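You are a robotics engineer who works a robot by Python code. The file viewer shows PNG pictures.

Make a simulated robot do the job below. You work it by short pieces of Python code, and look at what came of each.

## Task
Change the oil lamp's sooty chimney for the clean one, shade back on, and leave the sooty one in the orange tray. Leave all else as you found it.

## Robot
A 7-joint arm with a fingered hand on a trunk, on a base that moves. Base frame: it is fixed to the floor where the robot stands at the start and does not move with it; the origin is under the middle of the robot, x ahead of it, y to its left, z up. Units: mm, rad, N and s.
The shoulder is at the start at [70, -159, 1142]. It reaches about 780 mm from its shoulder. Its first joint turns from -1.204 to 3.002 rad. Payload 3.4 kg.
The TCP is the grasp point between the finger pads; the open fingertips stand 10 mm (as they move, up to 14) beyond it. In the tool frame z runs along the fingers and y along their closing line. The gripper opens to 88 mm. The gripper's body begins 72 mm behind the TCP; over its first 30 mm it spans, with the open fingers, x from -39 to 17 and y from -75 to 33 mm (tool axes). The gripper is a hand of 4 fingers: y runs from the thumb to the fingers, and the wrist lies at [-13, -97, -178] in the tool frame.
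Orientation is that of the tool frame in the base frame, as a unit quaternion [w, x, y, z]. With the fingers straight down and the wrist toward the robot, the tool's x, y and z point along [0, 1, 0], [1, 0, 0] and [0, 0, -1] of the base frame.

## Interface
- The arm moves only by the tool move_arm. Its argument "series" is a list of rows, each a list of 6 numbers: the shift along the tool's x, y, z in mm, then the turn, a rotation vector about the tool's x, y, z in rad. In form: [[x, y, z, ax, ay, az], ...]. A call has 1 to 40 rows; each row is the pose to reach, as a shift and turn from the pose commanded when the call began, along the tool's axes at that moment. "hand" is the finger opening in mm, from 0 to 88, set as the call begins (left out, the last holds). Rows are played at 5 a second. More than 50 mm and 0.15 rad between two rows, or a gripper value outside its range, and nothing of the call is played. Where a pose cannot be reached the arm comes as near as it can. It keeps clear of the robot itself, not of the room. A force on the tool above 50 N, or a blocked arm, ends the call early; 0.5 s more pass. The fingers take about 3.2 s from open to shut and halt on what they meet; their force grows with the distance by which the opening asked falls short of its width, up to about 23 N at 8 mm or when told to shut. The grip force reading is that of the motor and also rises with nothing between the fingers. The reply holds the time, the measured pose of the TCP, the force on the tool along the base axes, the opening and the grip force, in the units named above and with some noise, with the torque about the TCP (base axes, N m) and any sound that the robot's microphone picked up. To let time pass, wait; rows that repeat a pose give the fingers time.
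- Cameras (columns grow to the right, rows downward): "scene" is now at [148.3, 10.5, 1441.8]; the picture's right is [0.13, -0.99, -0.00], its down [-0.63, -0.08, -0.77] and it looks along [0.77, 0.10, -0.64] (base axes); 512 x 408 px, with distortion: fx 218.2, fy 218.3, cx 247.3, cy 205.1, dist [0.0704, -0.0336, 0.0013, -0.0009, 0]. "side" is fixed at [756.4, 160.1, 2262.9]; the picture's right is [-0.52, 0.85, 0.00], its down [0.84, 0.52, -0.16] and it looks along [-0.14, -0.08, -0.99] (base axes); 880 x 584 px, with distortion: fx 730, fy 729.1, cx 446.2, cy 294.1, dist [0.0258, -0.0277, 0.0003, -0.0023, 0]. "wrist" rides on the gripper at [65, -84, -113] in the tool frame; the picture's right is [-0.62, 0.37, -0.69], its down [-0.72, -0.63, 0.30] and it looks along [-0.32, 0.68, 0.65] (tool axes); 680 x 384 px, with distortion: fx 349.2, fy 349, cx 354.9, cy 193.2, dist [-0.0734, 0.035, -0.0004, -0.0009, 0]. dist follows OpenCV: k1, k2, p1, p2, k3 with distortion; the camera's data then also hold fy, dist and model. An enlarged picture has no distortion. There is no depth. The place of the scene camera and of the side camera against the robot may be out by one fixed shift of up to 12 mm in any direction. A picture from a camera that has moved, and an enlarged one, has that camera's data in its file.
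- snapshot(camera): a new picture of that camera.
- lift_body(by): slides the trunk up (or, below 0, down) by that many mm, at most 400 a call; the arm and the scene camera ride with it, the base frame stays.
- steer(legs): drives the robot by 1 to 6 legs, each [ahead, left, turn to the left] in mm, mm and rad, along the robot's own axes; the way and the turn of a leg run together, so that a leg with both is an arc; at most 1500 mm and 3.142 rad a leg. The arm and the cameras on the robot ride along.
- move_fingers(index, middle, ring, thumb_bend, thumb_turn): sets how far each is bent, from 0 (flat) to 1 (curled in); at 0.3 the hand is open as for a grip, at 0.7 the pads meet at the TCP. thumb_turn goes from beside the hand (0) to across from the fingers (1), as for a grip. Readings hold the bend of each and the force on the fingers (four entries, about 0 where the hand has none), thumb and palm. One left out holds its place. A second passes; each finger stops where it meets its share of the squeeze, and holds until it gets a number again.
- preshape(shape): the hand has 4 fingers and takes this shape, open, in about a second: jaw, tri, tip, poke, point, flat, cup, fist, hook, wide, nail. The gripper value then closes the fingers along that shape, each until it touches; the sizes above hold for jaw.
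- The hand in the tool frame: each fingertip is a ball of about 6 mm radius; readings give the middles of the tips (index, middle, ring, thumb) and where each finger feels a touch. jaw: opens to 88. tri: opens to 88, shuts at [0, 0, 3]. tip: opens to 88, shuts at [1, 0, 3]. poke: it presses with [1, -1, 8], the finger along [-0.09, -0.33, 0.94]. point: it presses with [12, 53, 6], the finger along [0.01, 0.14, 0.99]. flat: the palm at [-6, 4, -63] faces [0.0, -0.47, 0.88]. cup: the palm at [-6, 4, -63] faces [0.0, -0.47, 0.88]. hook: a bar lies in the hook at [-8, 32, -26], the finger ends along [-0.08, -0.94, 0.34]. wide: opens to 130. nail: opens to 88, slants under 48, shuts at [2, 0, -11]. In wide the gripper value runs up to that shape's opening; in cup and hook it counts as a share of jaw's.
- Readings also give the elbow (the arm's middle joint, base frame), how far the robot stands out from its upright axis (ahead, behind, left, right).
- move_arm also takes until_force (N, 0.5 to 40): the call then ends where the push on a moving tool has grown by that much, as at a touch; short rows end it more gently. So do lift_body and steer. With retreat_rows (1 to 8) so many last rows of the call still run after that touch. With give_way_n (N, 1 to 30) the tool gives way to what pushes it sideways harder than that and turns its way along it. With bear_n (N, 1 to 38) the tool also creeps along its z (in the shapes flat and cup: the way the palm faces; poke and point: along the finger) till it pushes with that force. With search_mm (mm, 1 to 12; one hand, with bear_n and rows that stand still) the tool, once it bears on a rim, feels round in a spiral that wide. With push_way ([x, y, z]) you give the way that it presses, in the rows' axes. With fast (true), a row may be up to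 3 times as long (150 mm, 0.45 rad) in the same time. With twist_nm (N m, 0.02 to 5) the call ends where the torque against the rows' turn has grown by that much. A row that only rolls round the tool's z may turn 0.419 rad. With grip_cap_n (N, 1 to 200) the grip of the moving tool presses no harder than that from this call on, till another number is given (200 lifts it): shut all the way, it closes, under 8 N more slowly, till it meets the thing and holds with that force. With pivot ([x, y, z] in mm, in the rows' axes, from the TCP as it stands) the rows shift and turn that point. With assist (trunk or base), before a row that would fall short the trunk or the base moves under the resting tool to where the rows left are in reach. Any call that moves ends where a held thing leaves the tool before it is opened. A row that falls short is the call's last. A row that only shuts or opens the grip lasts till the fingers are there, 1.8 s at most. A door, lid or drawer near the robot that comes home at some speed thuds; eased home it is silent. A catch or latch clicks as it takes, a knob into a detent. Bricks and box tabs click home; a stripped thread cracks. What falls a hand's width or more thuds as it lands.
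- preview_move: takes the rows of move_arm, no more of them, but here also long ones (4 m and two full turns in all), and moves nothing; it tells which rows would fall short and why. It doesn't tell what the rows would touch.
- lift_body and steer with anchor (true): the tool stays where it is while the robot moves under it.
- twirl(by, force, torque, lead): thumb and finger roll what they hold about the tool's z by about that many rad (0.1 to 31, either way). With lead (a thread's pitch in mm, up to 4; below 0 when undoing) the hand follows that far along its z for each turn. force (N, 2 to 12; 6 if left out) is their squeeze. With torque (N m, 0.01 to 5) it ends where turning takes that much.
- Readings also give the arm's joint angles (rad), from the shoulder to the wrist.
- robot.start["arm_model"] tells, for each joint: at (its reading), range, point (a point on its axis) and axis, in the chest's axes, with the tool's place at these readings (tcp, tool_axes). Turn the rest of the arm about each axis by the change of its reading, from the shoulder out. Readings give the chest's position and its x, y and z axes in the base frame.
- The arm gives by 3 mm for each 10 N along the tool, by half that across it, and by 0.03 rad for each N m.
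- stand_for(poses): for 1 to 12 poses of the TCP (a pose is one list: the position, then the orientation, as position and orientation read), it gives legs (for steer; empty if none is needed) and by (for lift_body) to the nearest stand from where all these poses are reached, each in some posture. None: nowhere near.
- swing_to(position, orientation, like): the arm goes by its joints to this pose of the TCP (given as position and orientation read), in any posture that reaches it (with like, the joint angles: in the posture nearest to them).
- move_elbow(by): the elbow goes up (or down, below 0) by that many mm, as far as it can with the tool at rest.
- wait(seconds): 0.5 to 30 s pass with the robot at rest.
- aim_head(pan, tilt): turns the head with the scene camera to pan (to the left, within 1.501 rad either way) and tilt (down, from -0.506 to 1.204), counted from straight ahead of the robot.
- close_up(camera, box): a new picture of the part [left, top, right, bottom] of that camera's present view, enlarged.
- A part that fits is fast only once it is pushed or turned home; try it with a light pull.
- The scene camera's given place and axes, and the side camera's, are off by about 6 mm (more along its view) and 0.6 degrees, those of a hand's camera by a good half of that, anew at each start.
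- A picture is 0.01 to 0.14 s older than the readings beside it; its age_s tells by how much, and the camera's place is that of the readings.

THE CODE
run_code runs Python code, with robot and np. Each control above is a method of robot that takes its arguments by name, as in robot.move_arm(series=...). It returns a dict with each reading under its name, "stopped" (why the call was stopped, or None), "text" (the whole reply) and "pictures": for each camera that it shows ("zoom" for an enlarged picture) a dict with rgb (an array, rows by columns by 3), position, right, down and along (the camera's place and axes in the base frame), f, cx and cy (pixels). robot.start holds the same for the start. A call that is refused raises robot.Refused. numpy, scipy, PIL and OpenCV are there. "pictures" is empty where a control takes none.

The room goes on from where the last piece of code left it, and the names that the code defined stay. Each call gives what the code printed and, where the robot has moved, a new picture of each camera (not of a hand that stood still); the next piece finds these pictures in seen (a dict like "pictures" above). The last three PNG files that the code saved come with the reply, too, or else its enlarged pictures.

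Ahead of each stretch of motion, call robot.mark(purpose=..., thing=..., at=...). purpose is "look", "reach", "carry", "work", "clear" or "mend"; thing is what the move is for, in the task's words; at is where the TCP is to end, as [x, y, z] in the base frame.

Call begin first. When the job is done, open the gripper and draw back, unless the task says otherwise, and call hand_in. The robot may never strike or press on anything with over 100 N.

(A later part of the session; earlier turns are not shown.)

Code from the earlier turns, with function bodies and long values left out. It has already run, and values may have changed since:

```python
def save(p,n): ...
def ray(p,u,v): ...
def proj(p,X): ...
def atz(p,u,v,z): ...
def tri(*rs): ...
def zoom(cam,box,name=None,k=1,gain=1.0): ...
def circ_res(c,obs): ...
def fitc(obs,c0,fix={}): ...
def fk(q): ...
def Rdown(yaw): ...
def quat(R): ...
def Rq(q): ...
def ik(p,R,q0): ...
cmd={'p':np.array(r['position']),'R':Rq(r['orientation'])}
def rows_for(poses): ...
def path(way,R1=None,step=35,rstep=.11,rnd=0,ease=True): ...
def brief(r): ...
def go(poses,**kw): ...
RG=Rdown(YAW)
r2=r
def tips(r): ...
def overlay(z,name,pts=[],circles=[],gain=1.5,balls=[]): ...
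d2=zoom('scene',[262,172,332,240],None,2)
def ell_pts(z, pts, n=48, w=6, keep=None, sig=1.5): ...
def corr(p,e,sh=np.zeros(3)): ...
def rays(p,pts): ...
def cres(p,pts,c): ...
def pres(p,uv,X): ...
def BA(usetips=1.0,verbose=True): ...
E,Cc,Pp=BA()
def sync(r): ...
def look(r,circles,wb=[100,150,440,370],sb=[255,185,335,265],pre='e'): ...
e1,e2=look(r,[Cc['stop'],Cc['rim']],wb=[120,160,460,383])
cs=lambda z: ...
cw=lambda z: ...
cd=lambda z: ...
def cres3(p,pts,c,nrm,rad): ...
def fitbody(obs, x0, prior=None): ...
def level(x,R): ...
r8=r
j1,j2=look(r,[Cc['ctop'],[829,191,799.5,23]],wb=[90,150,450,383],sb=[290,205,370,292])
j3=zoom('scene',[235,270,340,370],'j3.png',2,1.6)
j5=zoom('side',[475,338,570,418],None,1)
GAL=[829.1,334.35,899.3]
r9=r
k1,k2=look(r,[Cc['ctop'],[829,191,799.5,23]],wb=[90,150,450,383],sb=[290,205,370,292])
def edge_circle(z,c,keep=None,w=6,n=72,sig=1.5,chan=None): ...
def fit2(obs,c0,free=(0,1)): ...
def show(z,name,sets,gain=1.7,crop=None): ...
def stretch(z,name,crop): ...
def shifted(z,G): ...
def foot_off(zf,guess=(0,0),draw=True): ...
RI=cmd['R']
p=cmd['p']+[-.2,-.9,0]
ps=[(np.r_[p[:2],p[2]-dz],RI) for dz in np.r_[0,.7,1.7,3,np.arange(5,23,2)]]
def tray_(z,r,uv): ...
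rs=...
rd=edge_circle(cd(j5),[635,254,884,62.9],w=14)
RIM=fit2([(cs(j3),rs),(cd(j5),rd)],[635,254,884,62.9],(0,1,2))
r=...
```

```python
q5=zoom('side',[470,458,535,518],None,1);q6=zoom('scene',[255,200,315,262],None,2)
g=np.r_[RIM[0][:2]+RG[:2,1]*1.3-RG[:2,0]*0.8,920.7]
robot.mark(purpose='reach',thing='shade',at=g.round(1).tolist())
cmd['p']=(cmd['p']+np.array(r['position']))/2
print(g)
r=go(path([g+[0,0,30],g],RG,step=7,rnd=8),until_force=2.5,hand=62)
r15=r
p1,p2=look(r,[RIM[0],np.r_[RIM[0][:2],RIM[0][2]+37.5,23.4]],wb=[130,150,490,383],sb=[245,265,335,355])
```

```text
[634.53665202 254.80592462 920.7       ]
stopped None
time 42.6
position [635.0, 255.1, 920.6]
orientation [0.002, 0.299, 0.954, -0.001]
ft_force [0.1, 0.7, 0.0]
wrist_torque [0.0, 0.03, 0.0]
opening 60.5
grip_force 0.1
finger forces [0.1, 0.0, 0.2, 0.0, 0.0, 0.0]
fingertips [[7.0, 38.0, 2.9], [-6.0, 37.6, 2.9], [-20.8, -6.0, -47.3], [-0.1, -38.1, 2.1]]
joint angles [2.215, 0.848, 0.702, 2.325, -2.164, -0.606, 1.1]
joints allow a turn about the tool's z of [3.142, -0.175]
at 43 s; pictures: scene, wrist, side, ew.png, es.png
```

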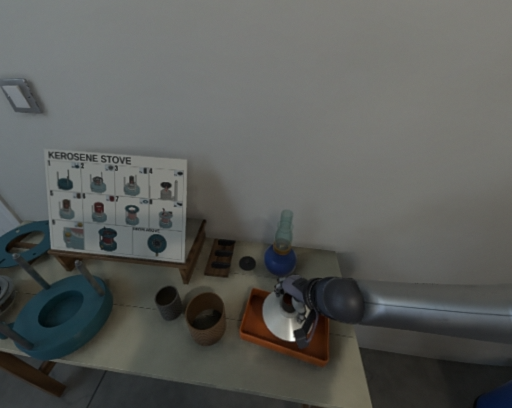

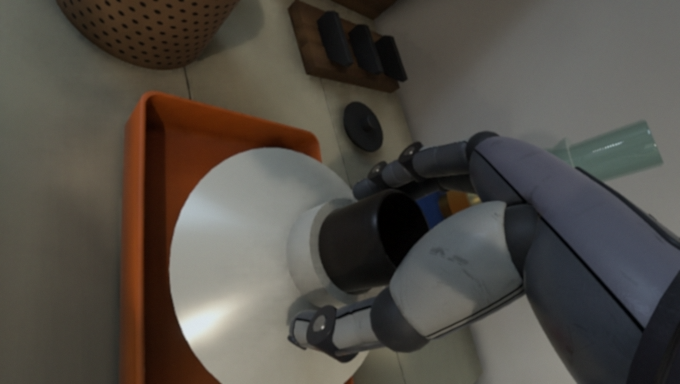

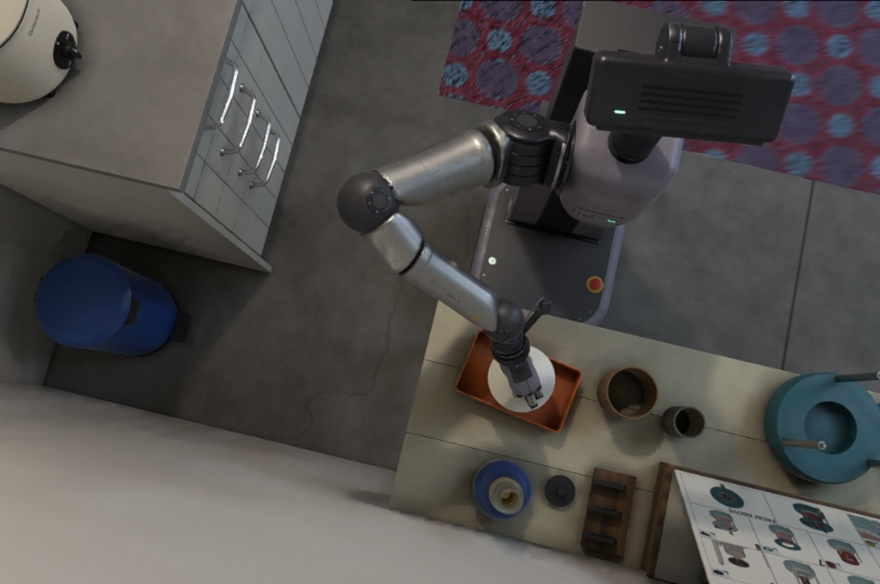

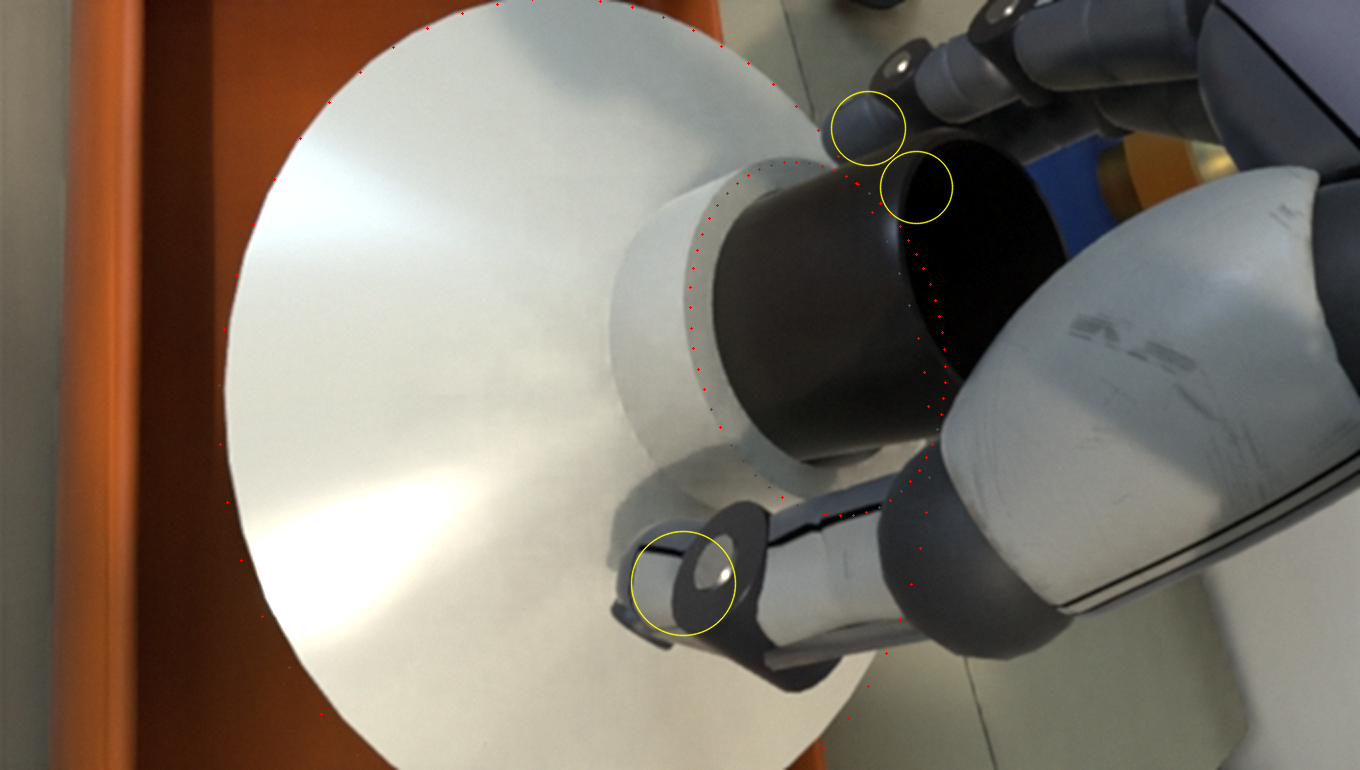

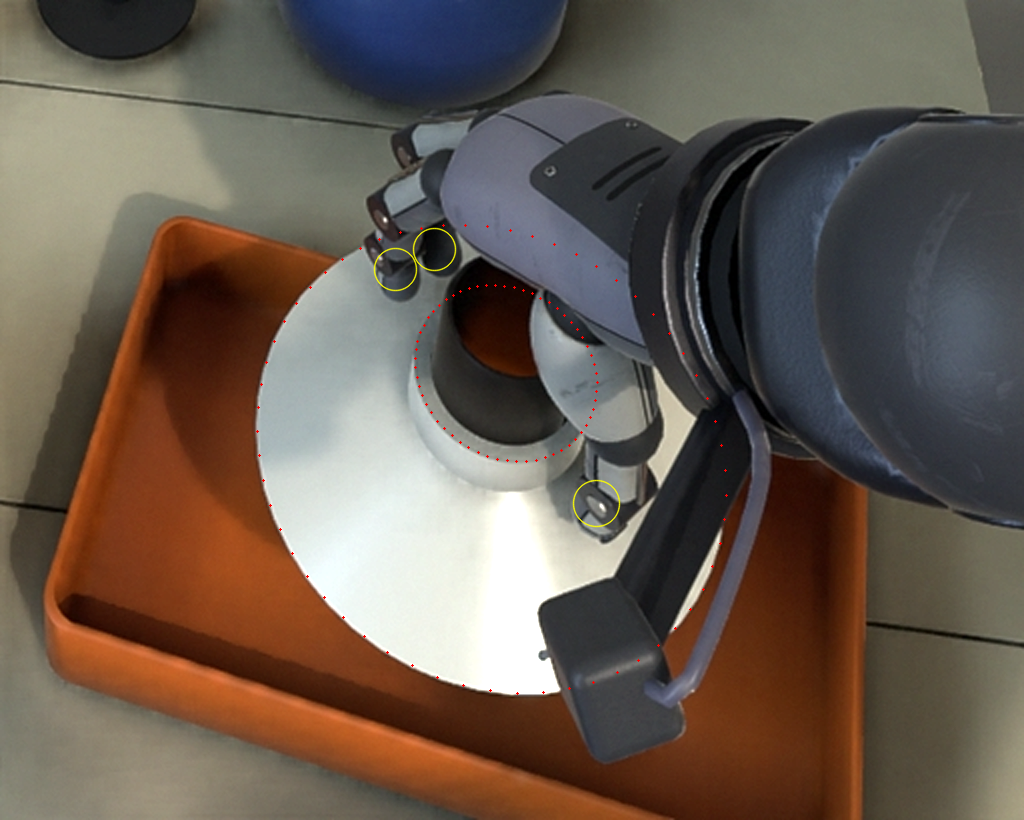

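```python
g=cmd['p']+[-.3,.3,-.8]
robot.mark(purpose='reach',thing='shade',at=g.round(1).tolist())
r=go([(g,RG)]*6,hand=0,grip_cap_n=9)
r16=r
p1,p2=look(r,[RIM[0],np.r_[RIM[0][:2],RIM[0][2]+37.5,23.4]],wb=[130,130,500,383],sb=[245,265,335,355])
```

```text
stopped None
time 44.9
position [635.0, 255.1, 920.5]
orientation [0.002, 0.299, 0.954, -0.001]
ft_force [-0.9, -0.5, -1.0]
wrist_torque [0.01, 0.02, 0.0]
opening 40.1
grip_force 8.7
finger forces [4.7, 3.4, 0.0, 0.0, 8.4, 0.0]
fingertips [[7.1, 25.8, 2.7], [-7.4, 24.9, 2.5], [-20.8, -5.0, -54.2], [-0.3, -26.9, 2.1]]
joint angles [2.215, 0.848, 0.702, 2.325, -2.164, -0.606, 1.1]
mean force [0.19, 0.03, -0.06]
touch [[6.9, 23.1, 2.7], [-5.8, 22.0, 2.5], None, [-0.5, -22.2, 2.2]]
joints allow a turn about the tool's z of [3.142, -0.175]
at 45 s; pictures: scene, wrist, side, ew.png, es.png
```

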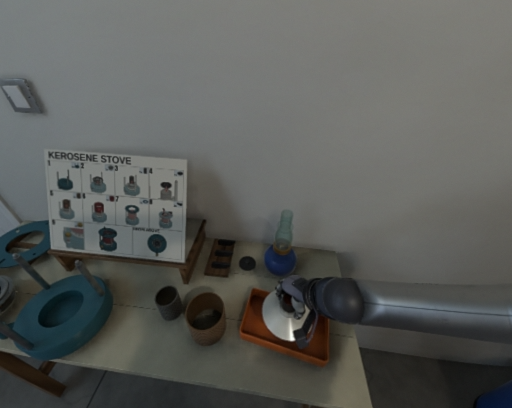

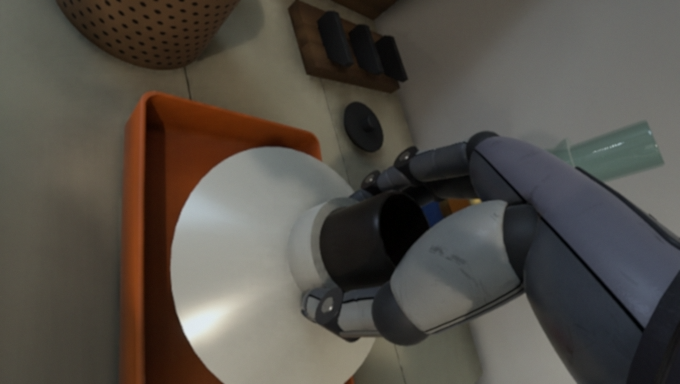

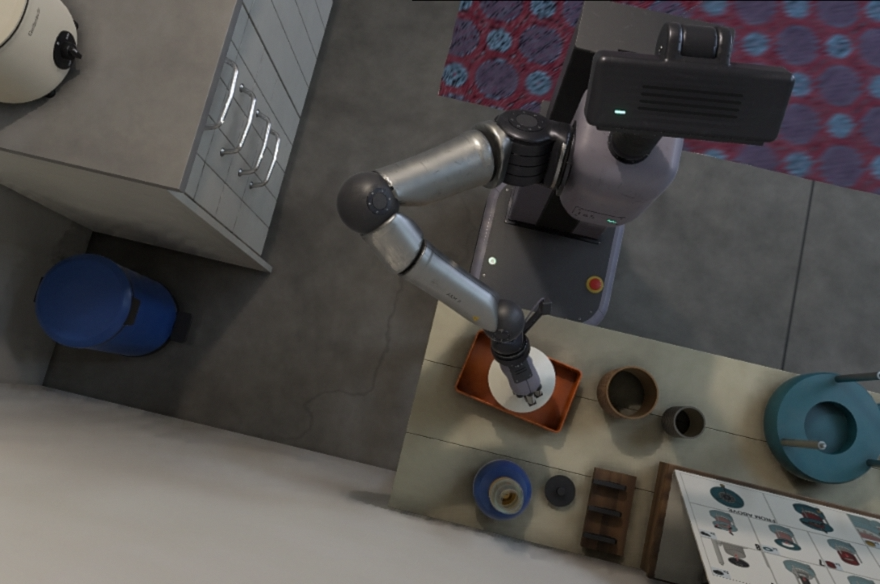

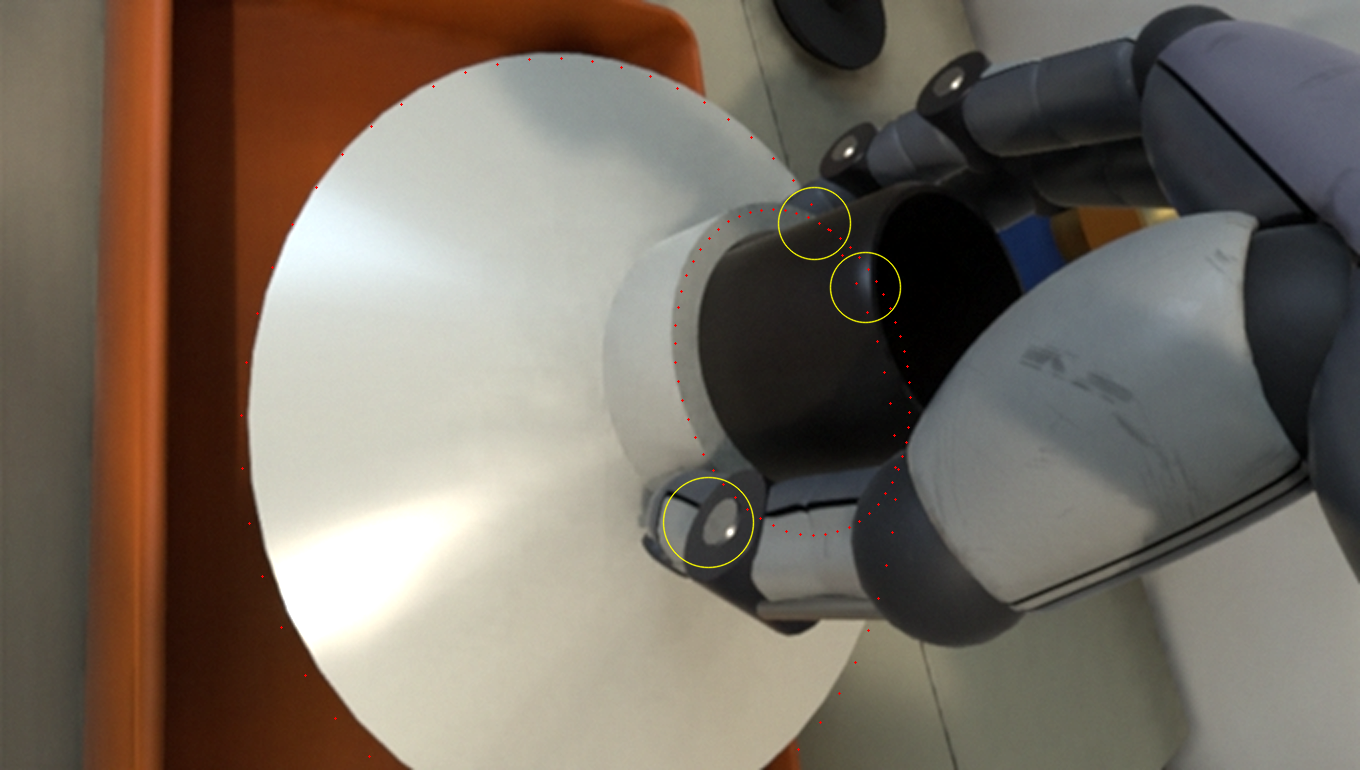

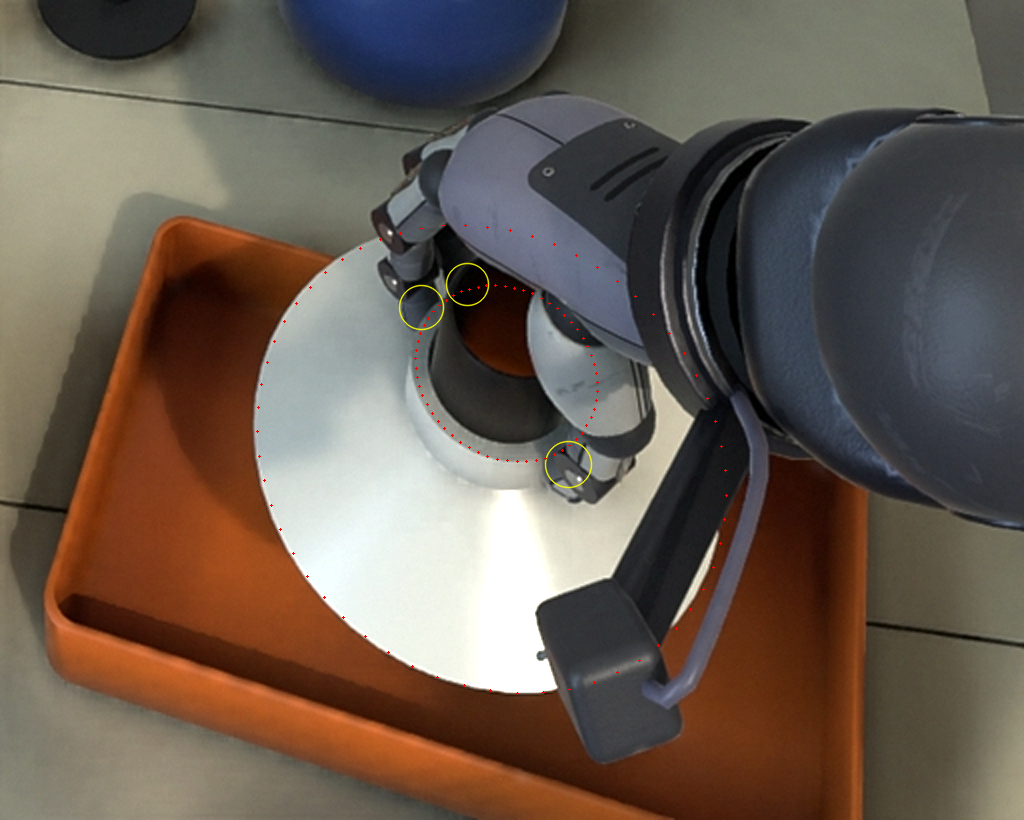

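```python
robot.mark(purpose='carry',thing='shade',at=(cmd['p']+[0,0,60]).round(1).tolist())
r=go(path([cmd['p']+[0,0,60]],RG,step=9))
r17=r
p1,p2=look(r,[],wb=[130,130,500,383],sb=[245,255,345,355])
overlay(cd(q5),'q5.png',circles=[[829.3,334.2,1034.3,17.3]])
```

```text
stopped None
time 47.2
position [633.6, 255.0, 980.6]
orientation [0.002, 0.299, 0.954, -0.001]
ft_force [0.5, -1.0, 1.0]
wrist_torque [0.01, -0.01, 0.01]
opening 40.1
grip_force 9.0
finger forces [4.7, 3.7, 0.0, 0.1, 8.4, 0.1]
fingertips [[7.1, 25.8, 2.7], [-7.4, 24.9, 2.5], [-20.8, -4.2, -55.4], [-0.3, -26.9, 2.1]]
joint angles [2.433, 0.855, 0.702, 2.339, -1.822, -0.616, 0.899]
touch [[7.3, 23.0, 3.2], [-5.9, 22.5, 2.7], None, [0.2, -22.2, 1.0]]
joints allow a turn about the tool's z of [3.142, -0.175]
at 47 s; pictures: scene, wrist, side, ew.png, es.png, q5.png
```

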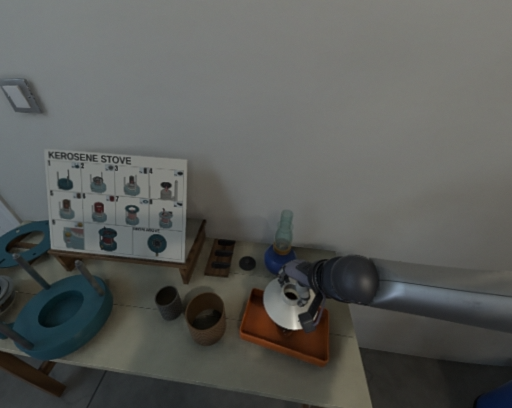

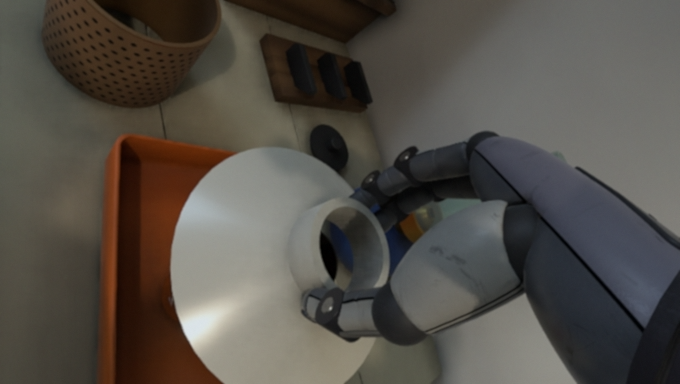

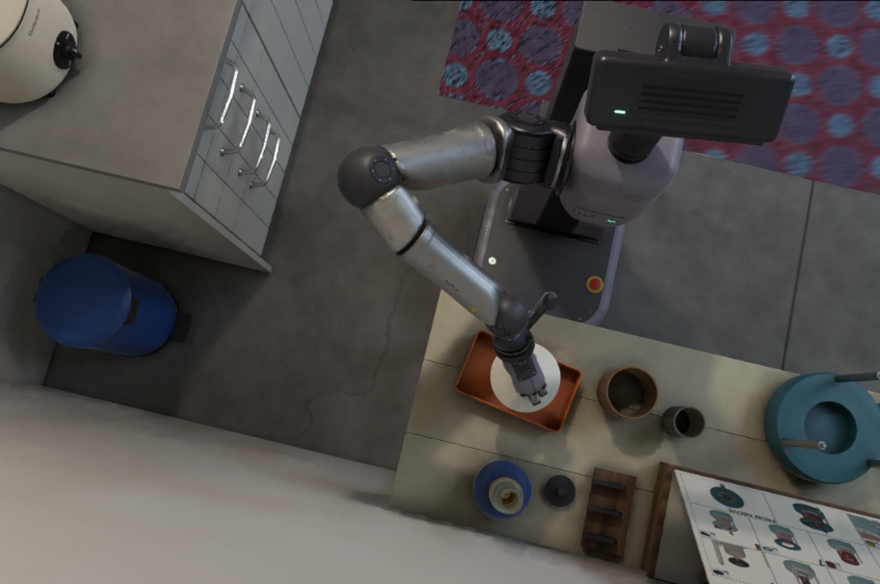

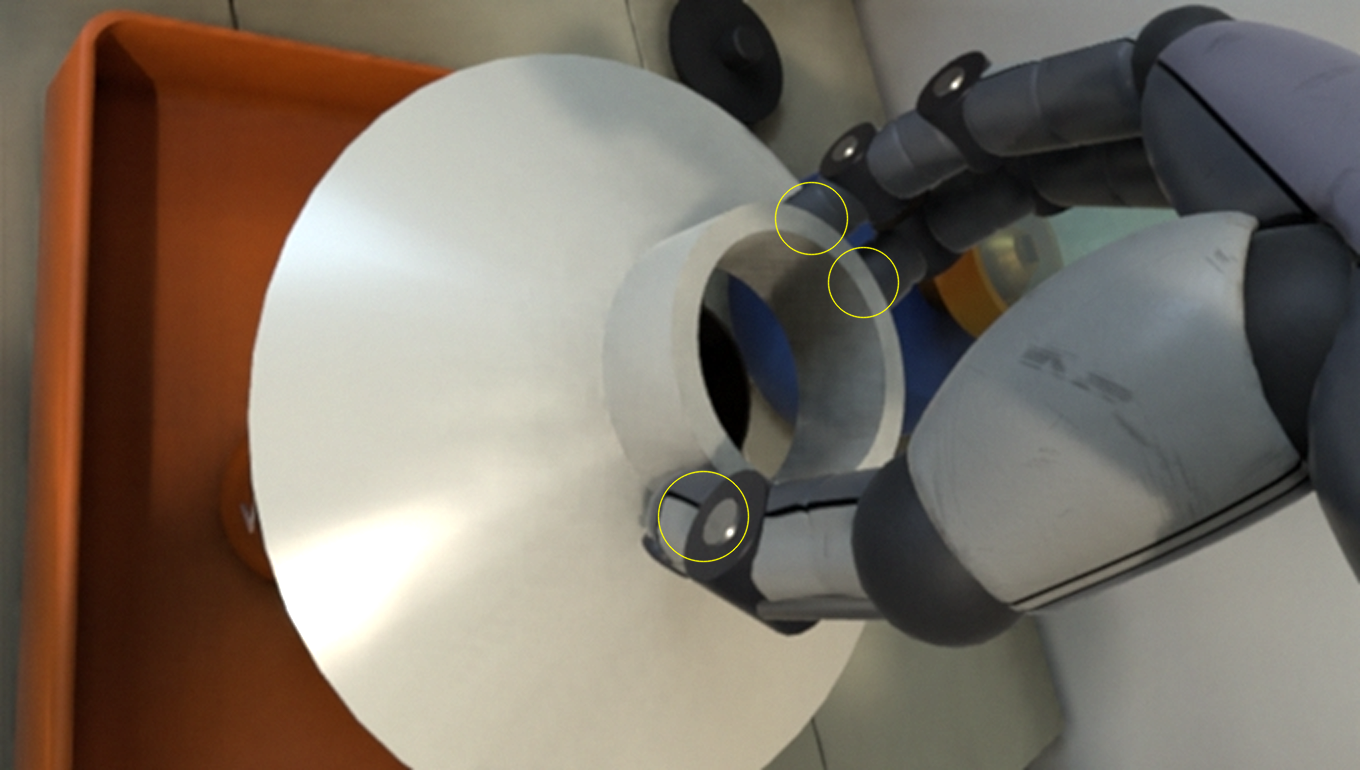

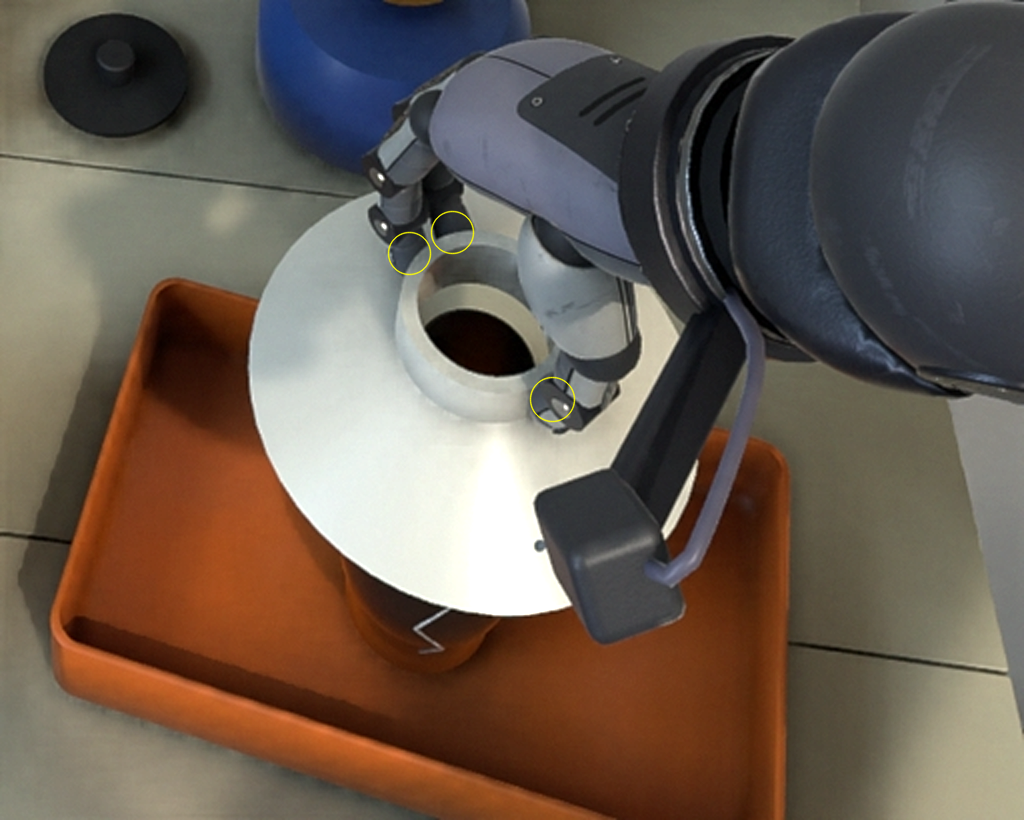

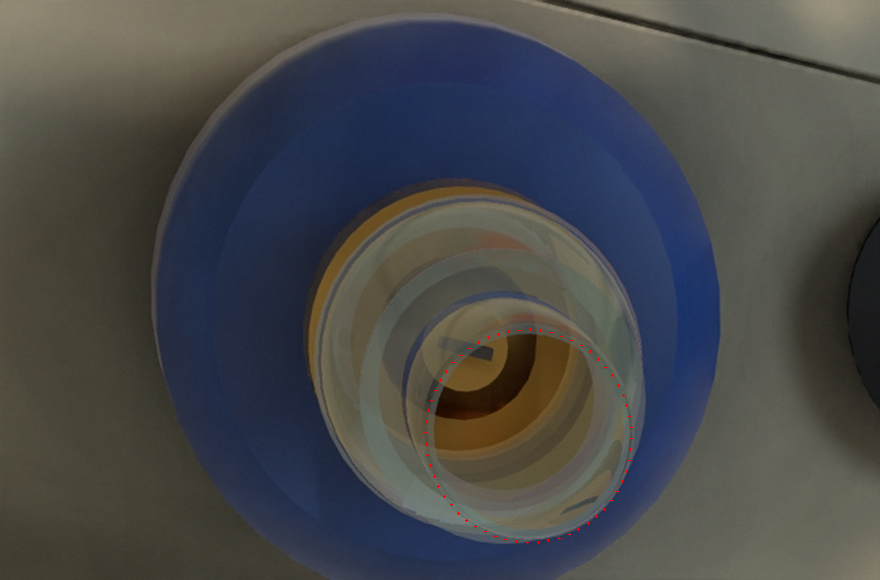

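```python
def shade_pose(r,sb,db,draw=True):
    a=cw(zoom('wrist',[130,130,500,383],None,2));b=cs(zoom('scene',sb,None,2));d=cd(zoom('side',db,None,1))
    c=np.r_[np.array(r['position'])+[-.5,-.3,-33.5],62.9]
    out=[]
    for z,kp in [(a,lambda x,y,u:x<740 and y<760),(b,lambda x,y,u:y>u[1]-10),(d,lambda x,y,u:abs((x-u[0])*.92-(y-u[1])*.39)>.72*62.9*d['f']/1250)]:
        cc=c.copy()
        for w in (16,4):
            u=proj(z,cc[:3])[0]
            pts=edge_circle(z,cc,keep=lambda x,y:kp(x,y,u),w=w);cc,e=fit2([(z,pts)],cc)
        print(cc,e,len(pts));out.append((z,pts))
    nk=ell_pts(a,[(698,335),(765,230),(885,385),(720,255),(830,262),(715,425),(865,468)],w=4,keep=lambda x,y:y<440)
    x=fitbody([(z,p,37.7,62.9) for z,p in out]+[(a,nk,0,19.3)],c[:3]+[0,0,37.7])
    print('rim only');x2=fitbody([(z,p,37.7,62.9) for z,p in out[1:]],c[:3]+[0,0,37.7])
    print('wrist only');x3=fitbody([(a,out[0][1],37.7,62.9),(a,nk,0,19.3)],c[:3]+[0,0,37.7])
    print('bore',fit2([(a,nk)],np.r_[x3[:3],19.3],(0,1,3)))
    if draw:
        show(a,'mw.png',[out[0][1],nk],1.4);show(b,'ms.png',[out[1][1]],1.5);show(d,'md.png',[out[2][1]],1.3)
    return x
print('chimney top',fit2([(cd(q5),[(427,435),(631,435),(529,328),(529,540)])],[829,334,1034.3,17.3]))
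robot.mark(purpose='carry',thing='shade',at=[829.6,334.6,1001])
ps=path([np.r_[cmd['p'][:2],1094],[829.4,334.4,1094],[829.4,334.4,1059]],RG,step=28,rnd=50)
print(robot.preview_move(series=rows_for(ps))['text'])
r=go(ps);r18=r
x=shade_pose(r,[250,180,330,262],[462,452,562,548])
```

```text
chimney top (array([ 828.98,  334.18, 1034.3 ,   17.3 ]), 0.09)
every row is in reach
fingertips at the last pose, as now bent (base frame): [[839.0, 360.0, 1056.0], [850.0, 350.0, 1056.0], [844.0, 319.0, 1114.0], [814.0, 312.0, 1057.0]]
stopped None
time 50.9
position [830.7, 335.2, 1059.7]
orientation [0.002, 0.299, 0.954, -0.001]
ft_force [0.0, -0.1, -0.3]
wrist_torque [0.01, -0.03, -0.01]
opening 40.1
grip_force 9.3
finger forces [4.6, 3.9, 0.1, 0.1, 8.2, 0.0]
fingertips [[7.1, 25.8, 2.7], [-7.4, 26.1, 2.7], [-20.8, -4.2, -55.4], [-0.3, -26.9, 2.1]]
joint angles [2.08, 0.464, 1.035, 1.257, -1.047, -0.813, -0.014]
touch [[6.8, 22.2, 1.9], [-4.2, 22.9, 3.5], None, [2.0, -23.7, 2.1]]
joints allow a turn about the tool's z of [1.92, -0.873]
[ 829.88  335.43 1026.2    62.9 ] 0.05 36
[ 828.57  335.47 1026.2    62.9 ] 0.06 39
[ 828.24  335.51 1026.2    62.9 ] 0.07 35
fit [ 830.1  335.4 1062.5    2.7   -1. ] rms 0.25 sd [0.2 0.1 0.2 0.4 0.3]
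rim only
fit [ 828.5  335.3 1063.9    0.6   -0.5] rms 0.04 sd [0.4 0.2 0.5 0.9 0.6]
wrist only
fit [ 830.8  335.4 1061.8    1.8   -1.5] rms 0.07 sd [0.2 0.2 0.4 0.6 0.4]
bore (array([ 830.76,  335.7 , 1061.84,   18.99]), 0.05)
at 51 s; pictures: scene, wrist, side, mw.png, ms.png, md.png
```

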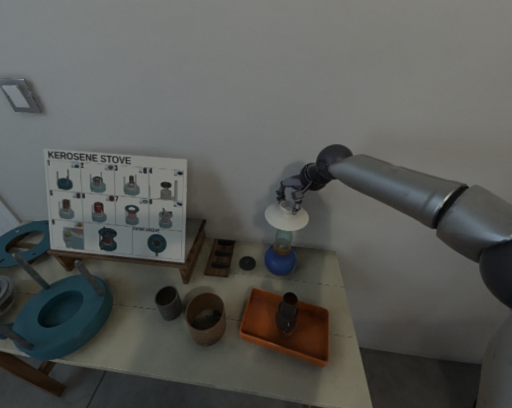

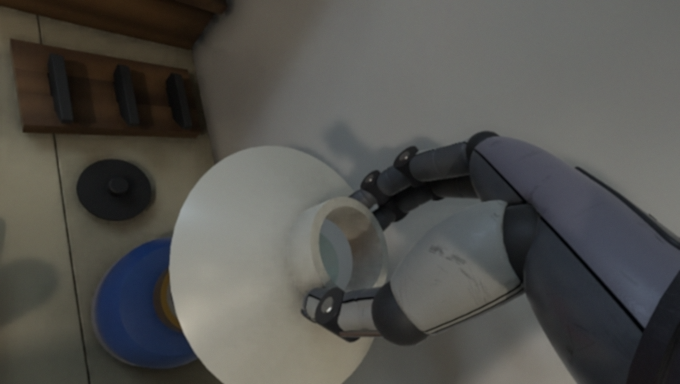

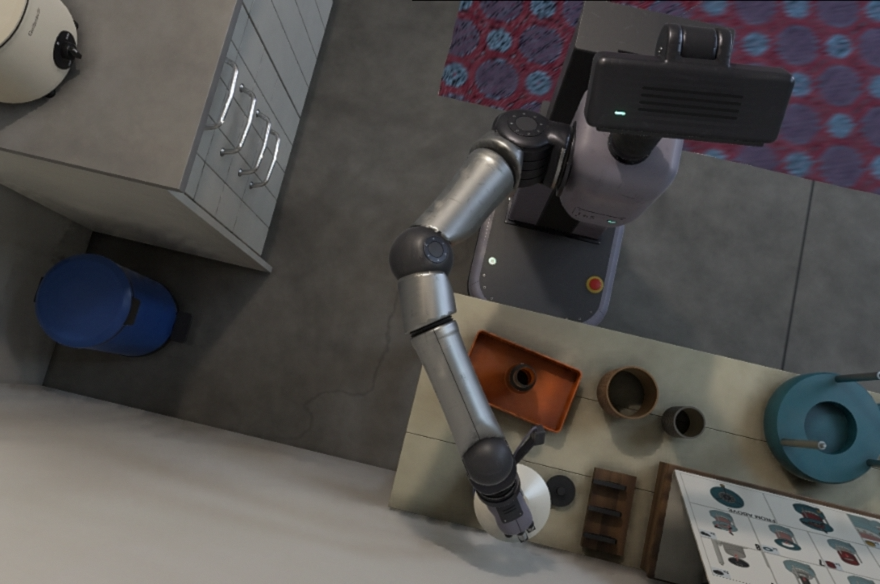

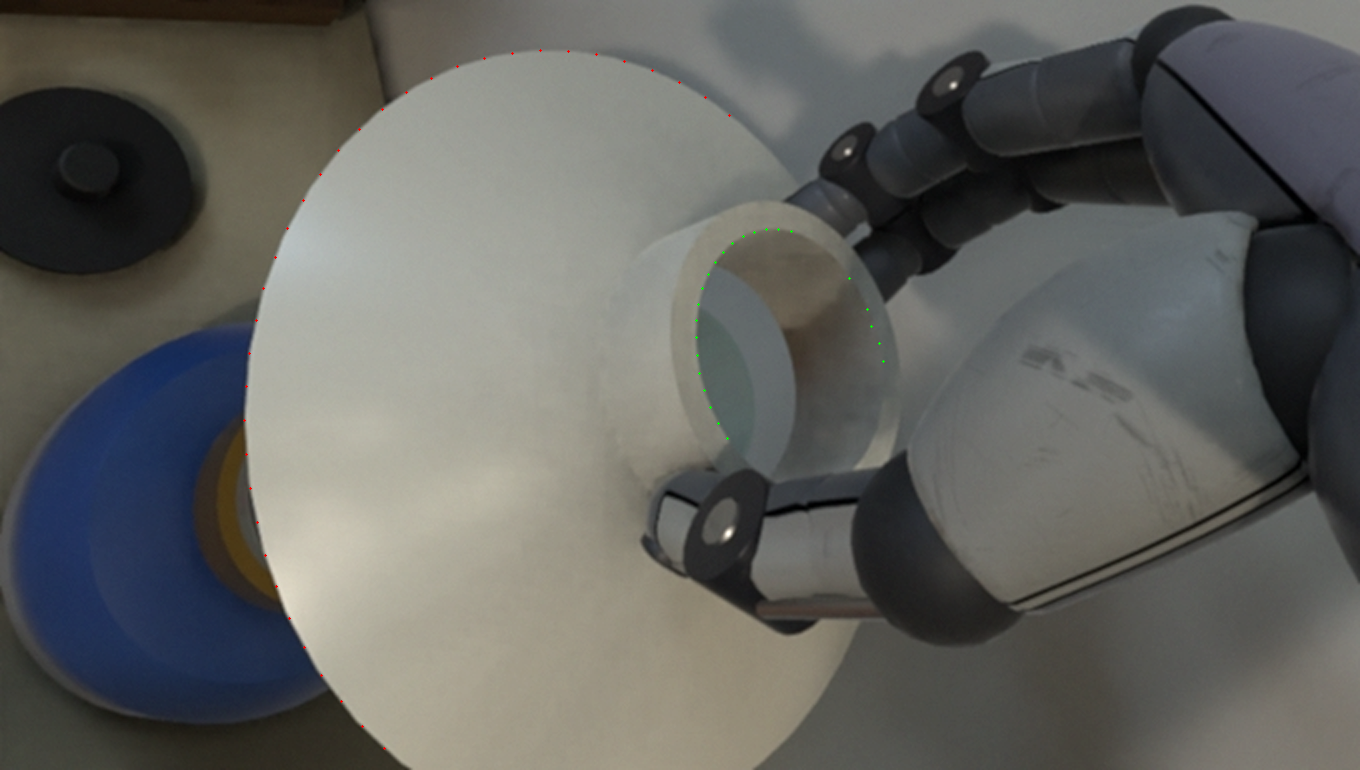

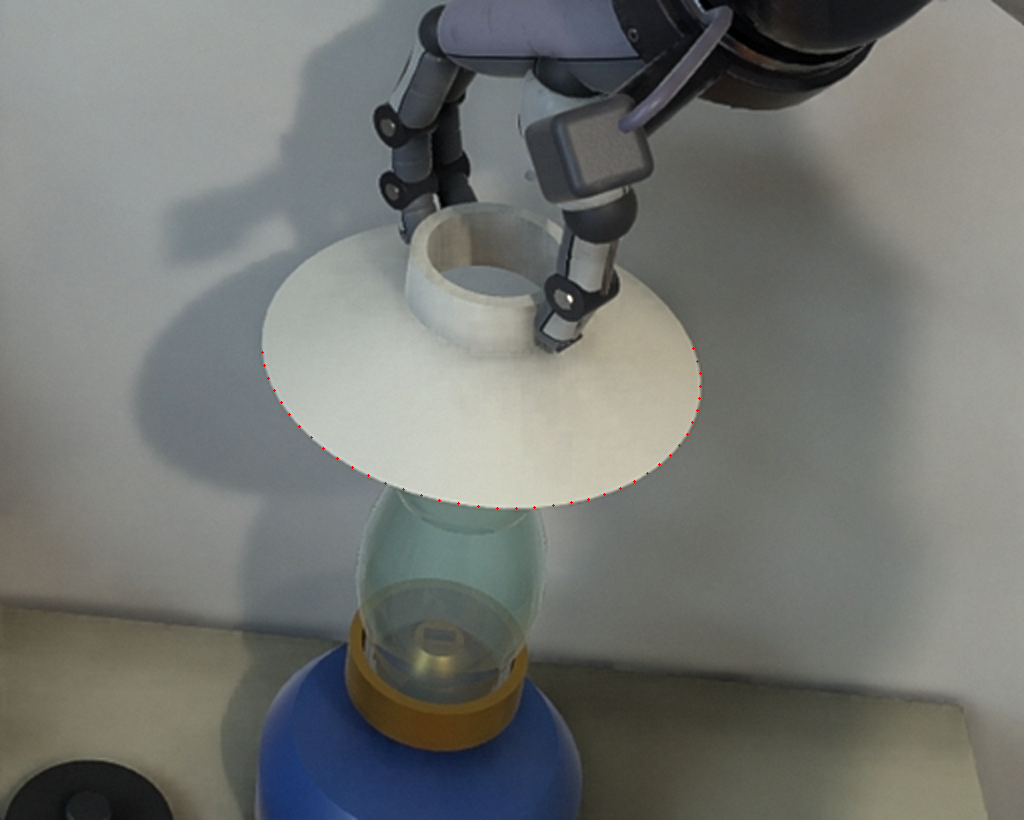

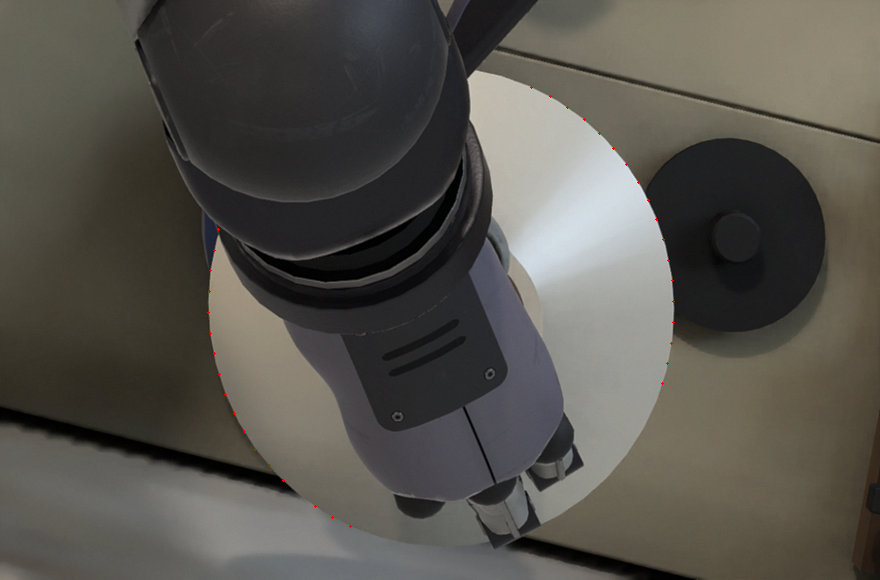

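```python
a=cw(zoom('wrist',[130,130,500,383],None,2))
print(fit2([(a,[(705,310),(735,345),(752,390),(752,425),(745,452)])],[830,334,1034.3,17.3]))
print(fit2([(a,[(720,268),(770,310),(794,380),(790,435),(772,475)])],[830,335,1040.5,19.0]))
p=cmd['p']+[.4,-1.1,0]
robot.mark(purpose='carry',thing='shade',at=[float(p[0]),float(p[1]),1001])
zs=np.r_[1058.5,1057,1055,1053,1051,1048,np.arange(1044,1008,-4.5),np.arange(1006,993,-2)]
r=go([(np.r_[p[:2],z],RG) for z in zs],until_force=2.5)
r19=r
p1,p2=look(r,[Cc['rim'],[829,334.2,1034.3,17.3]],wb=[130,130,500,383],sb=[250,190,330,272])
```

```text
(array([ 829.09,  333.66, 1034.3 ,   17.3 ]), 0.07)
(array([ 832.06,  336.16, 1040.5 ,   19.  ]), 0.12)
stopped stopped in row 20: the force on the tool changed by as much as was asked; the commanded pose now lies on the row's line, as far along as the tool got
time 55.5
position [829.5, 332.8, 1000.7]
orientation [0.002, 0.299, 0.954, -0.001]
ft_force [0.3, -0.4, 1.3]
wrist_torque [0.0, -0.04, 0.02]
opening 40.1
grip_force 8.6
finger forces [4.9, 4.2, 0.0, 0.0, 8.5, 0.0]
fingertips [[7.1, 25.8, 2.7], [-7.4, 26.1, 2.7], [-20.8, -4.2, -55.4], [-0.3, -26.9, 2.1]]
joint angles [2.019, 0.471, 0.958, 1.318, -1.089, -0.674, 0.016]
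touch [[7.1, 22.4, 2.7], [-4.9, 21.6, 3.0], None, [1.7, -21.6, 1.6]]
joints allow a turn about the tool's z of [2.094, -0.873]
stopped in row 20 the force on the tool changed by as much as was asked; the commanded pose now lies on the row's line, as far along as the tool got
at 55 s; pictures: scene, wrist, side, ew.png, es.png
```

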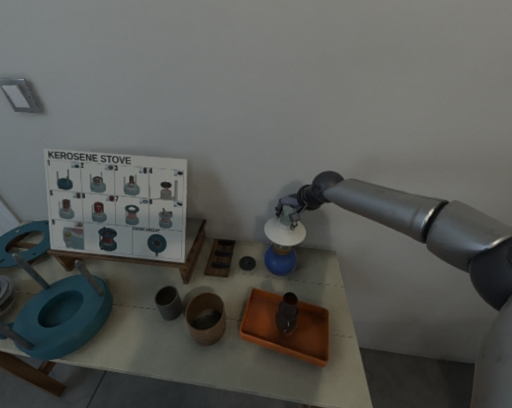

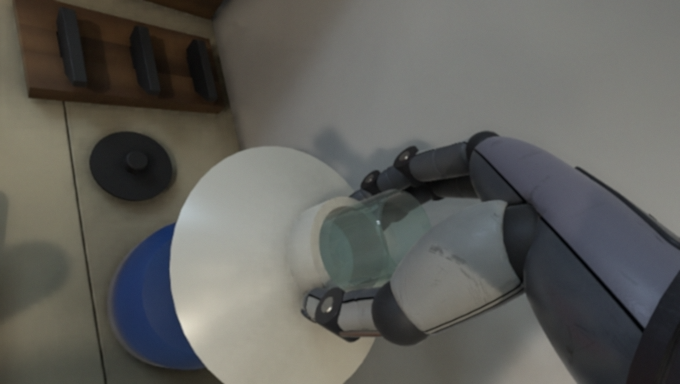

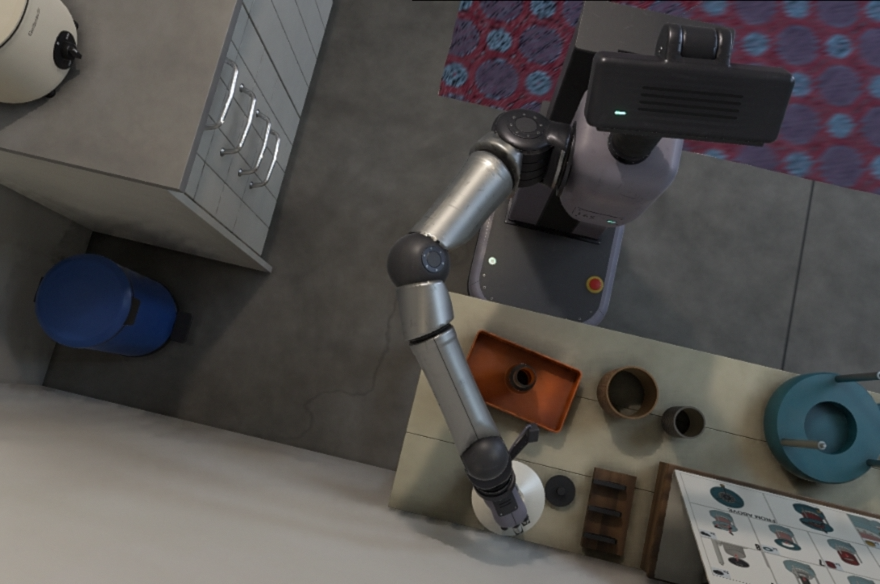

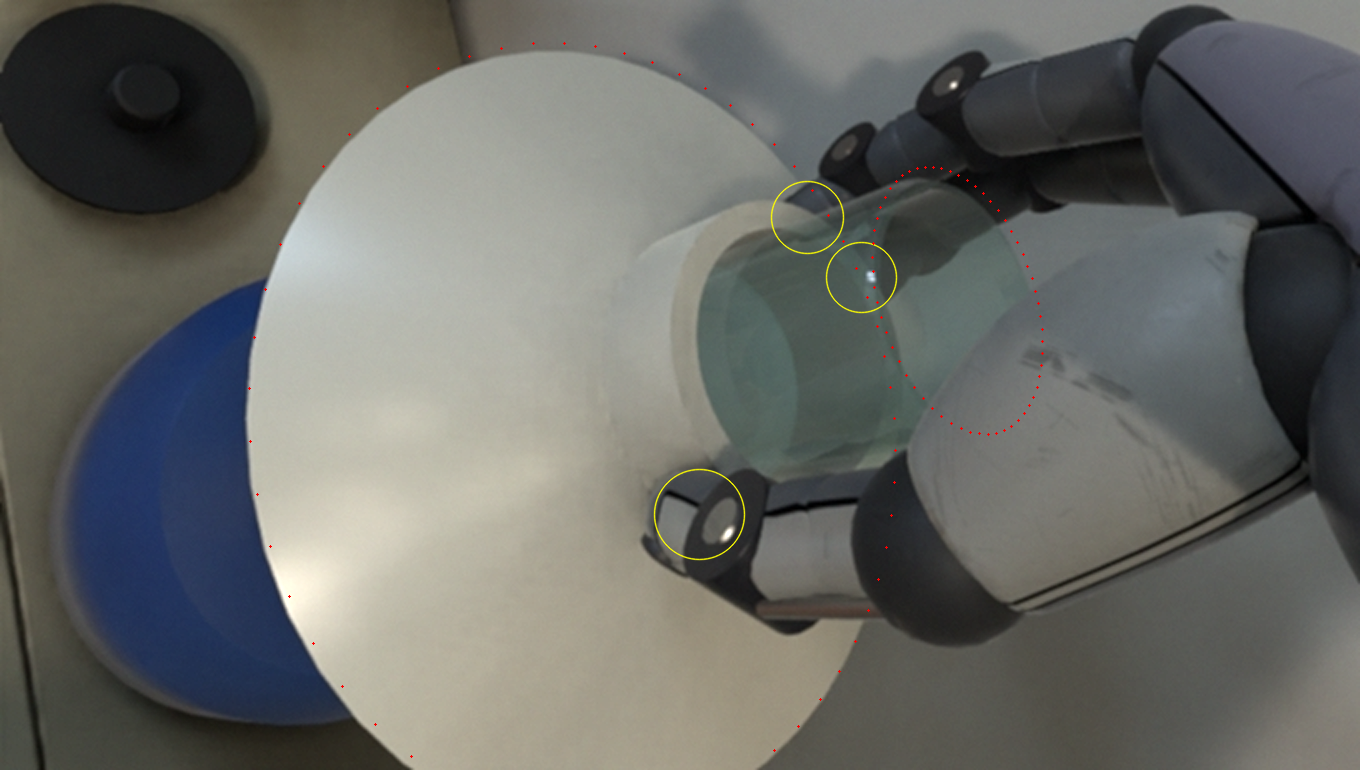

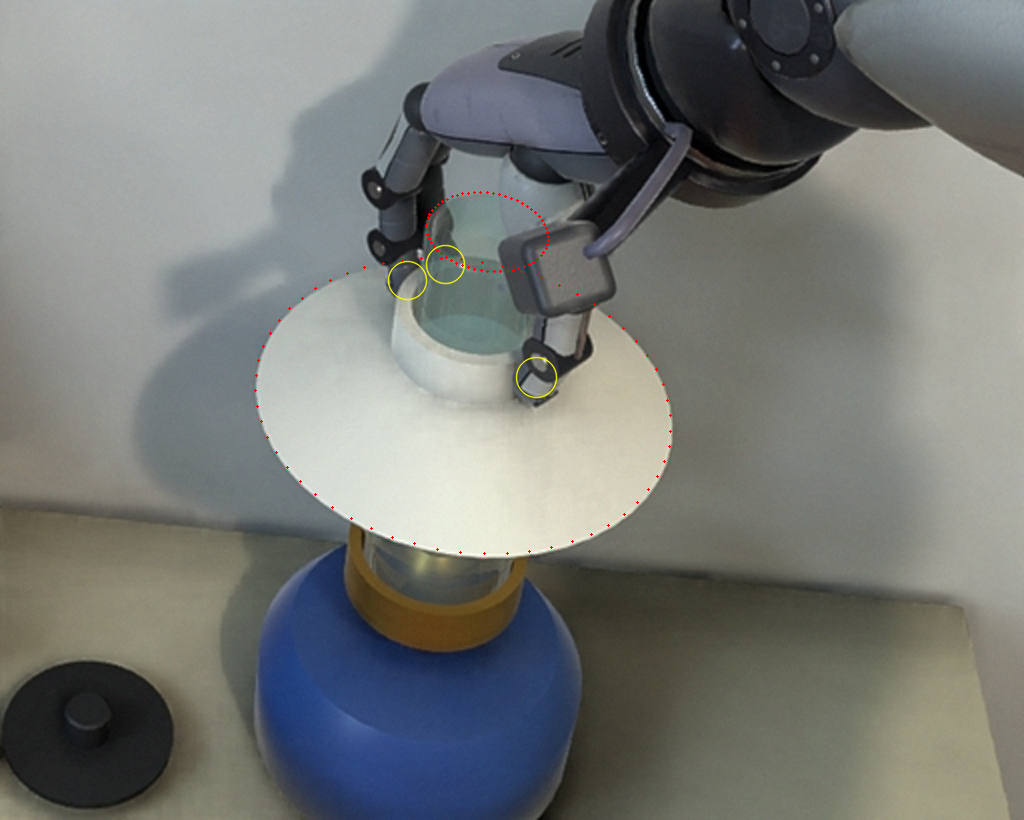

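```python
robot.mark(purpose='clear',thing='shade',at=[715,120,1105])
r=go([(cmd['p'].copy(),cmd['R'])],hand=72)
if r['opening']>60:
    r=go(path([np.r_[cmd['p'][:2],1095],[715,120,1105]],Rdown(0.317+0.45)@np.eye(3),step=32,rnd=35)[:0]+[(p_,cmd['R']) for p_,_ in path([np.r_[cmd['p'][:2],1095],[715,120,1105]],step=32,rnd=35)])
u1=zoom('scene',[235,200,345,370],'u1.png',2,1.7)
u2=zoom('scene',[250,203,340,290],None,2);overlay(cs(u2),'u2.png',circles=[Cc['rim'],Cc['stop'],GAL+[28.9]],gain=1.7)
u3=zoom('side',[410,310,720,560],'u3.png',1,1.3)
u4=zoom('side',[465,455,555,542],None,1)
fitbody([(cs(u2),edge_circle(cs(u2),Cc['rim'],keep=lambda x,y:y>200,w=8),0,62.9),(cd(u4),edge_circle(cd(u4),Cc['rim'],keep=lambda x,y:y<400,w=8),0,62.9)],Cc['rim'][:3]);print('at first',Cc['rim'])
```

```text
stopped None
time 57.0
position [829.6, 332.7, 1000.6]
orientation [0.002, 0.299, 0.954, -0.001]
ft_force [0.2, -0.5, 0.3]
wrist_torque [0.02, 0.01, 0.0]
opening 72.1
grip_force 0.1
finger forces [0.1, 0.1, 0.3, 0.0, 0.1, 0.1]
fingertips [[8.1, 41.6, 2.9], [-7.6, 41.1, 3.6], [-20.6, -6.7, -46.7], [-0.1, -43.4, 3.2]]
joint angles [2.018, 0.471, 0.958, 1.318, -1.089, -0.672, 0.016]
mean force [0.26, -0.01, 0.33]
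joints allow a turn about the tool's z of [2.094, -0.873]
stopped None
time 60.3
position [714.6, 120.2, 1105.9]
orientation [0.002, 0.299, 0.954, -0.001]
ft_force [0.3, -0.4, -1.0]
wrist_torque [-0.02, -0.03, 0.02]
opening 72.1
grip_force 0.0
finger forces [0.0, 0.0, 0.1, 0.1, 0.0, 0.0]
fingertips [[8.1, 41.6, 2.9], [-7.6, 41.1, 3.6], [-20.6, -6.7, -46.7], [-0.1, -43.4, 3.2]]
joint angles [2.656, 1.293, 0.833, 1.993, -1.201, -1.114, -0.021]
joints allow a turn about the tool's z of [4.189, -2.618]
fit [827.9 333.8 967.5   0.4   0.2] rms 0.06 sd [0.1 0.1 0.4 0.7 0.7]
at first [829.16778016 334.27911607 967.47517009  62.92610998]
at 60 s; pictures: scene, wrist, side, u1.png, u2.png, u3.png
```

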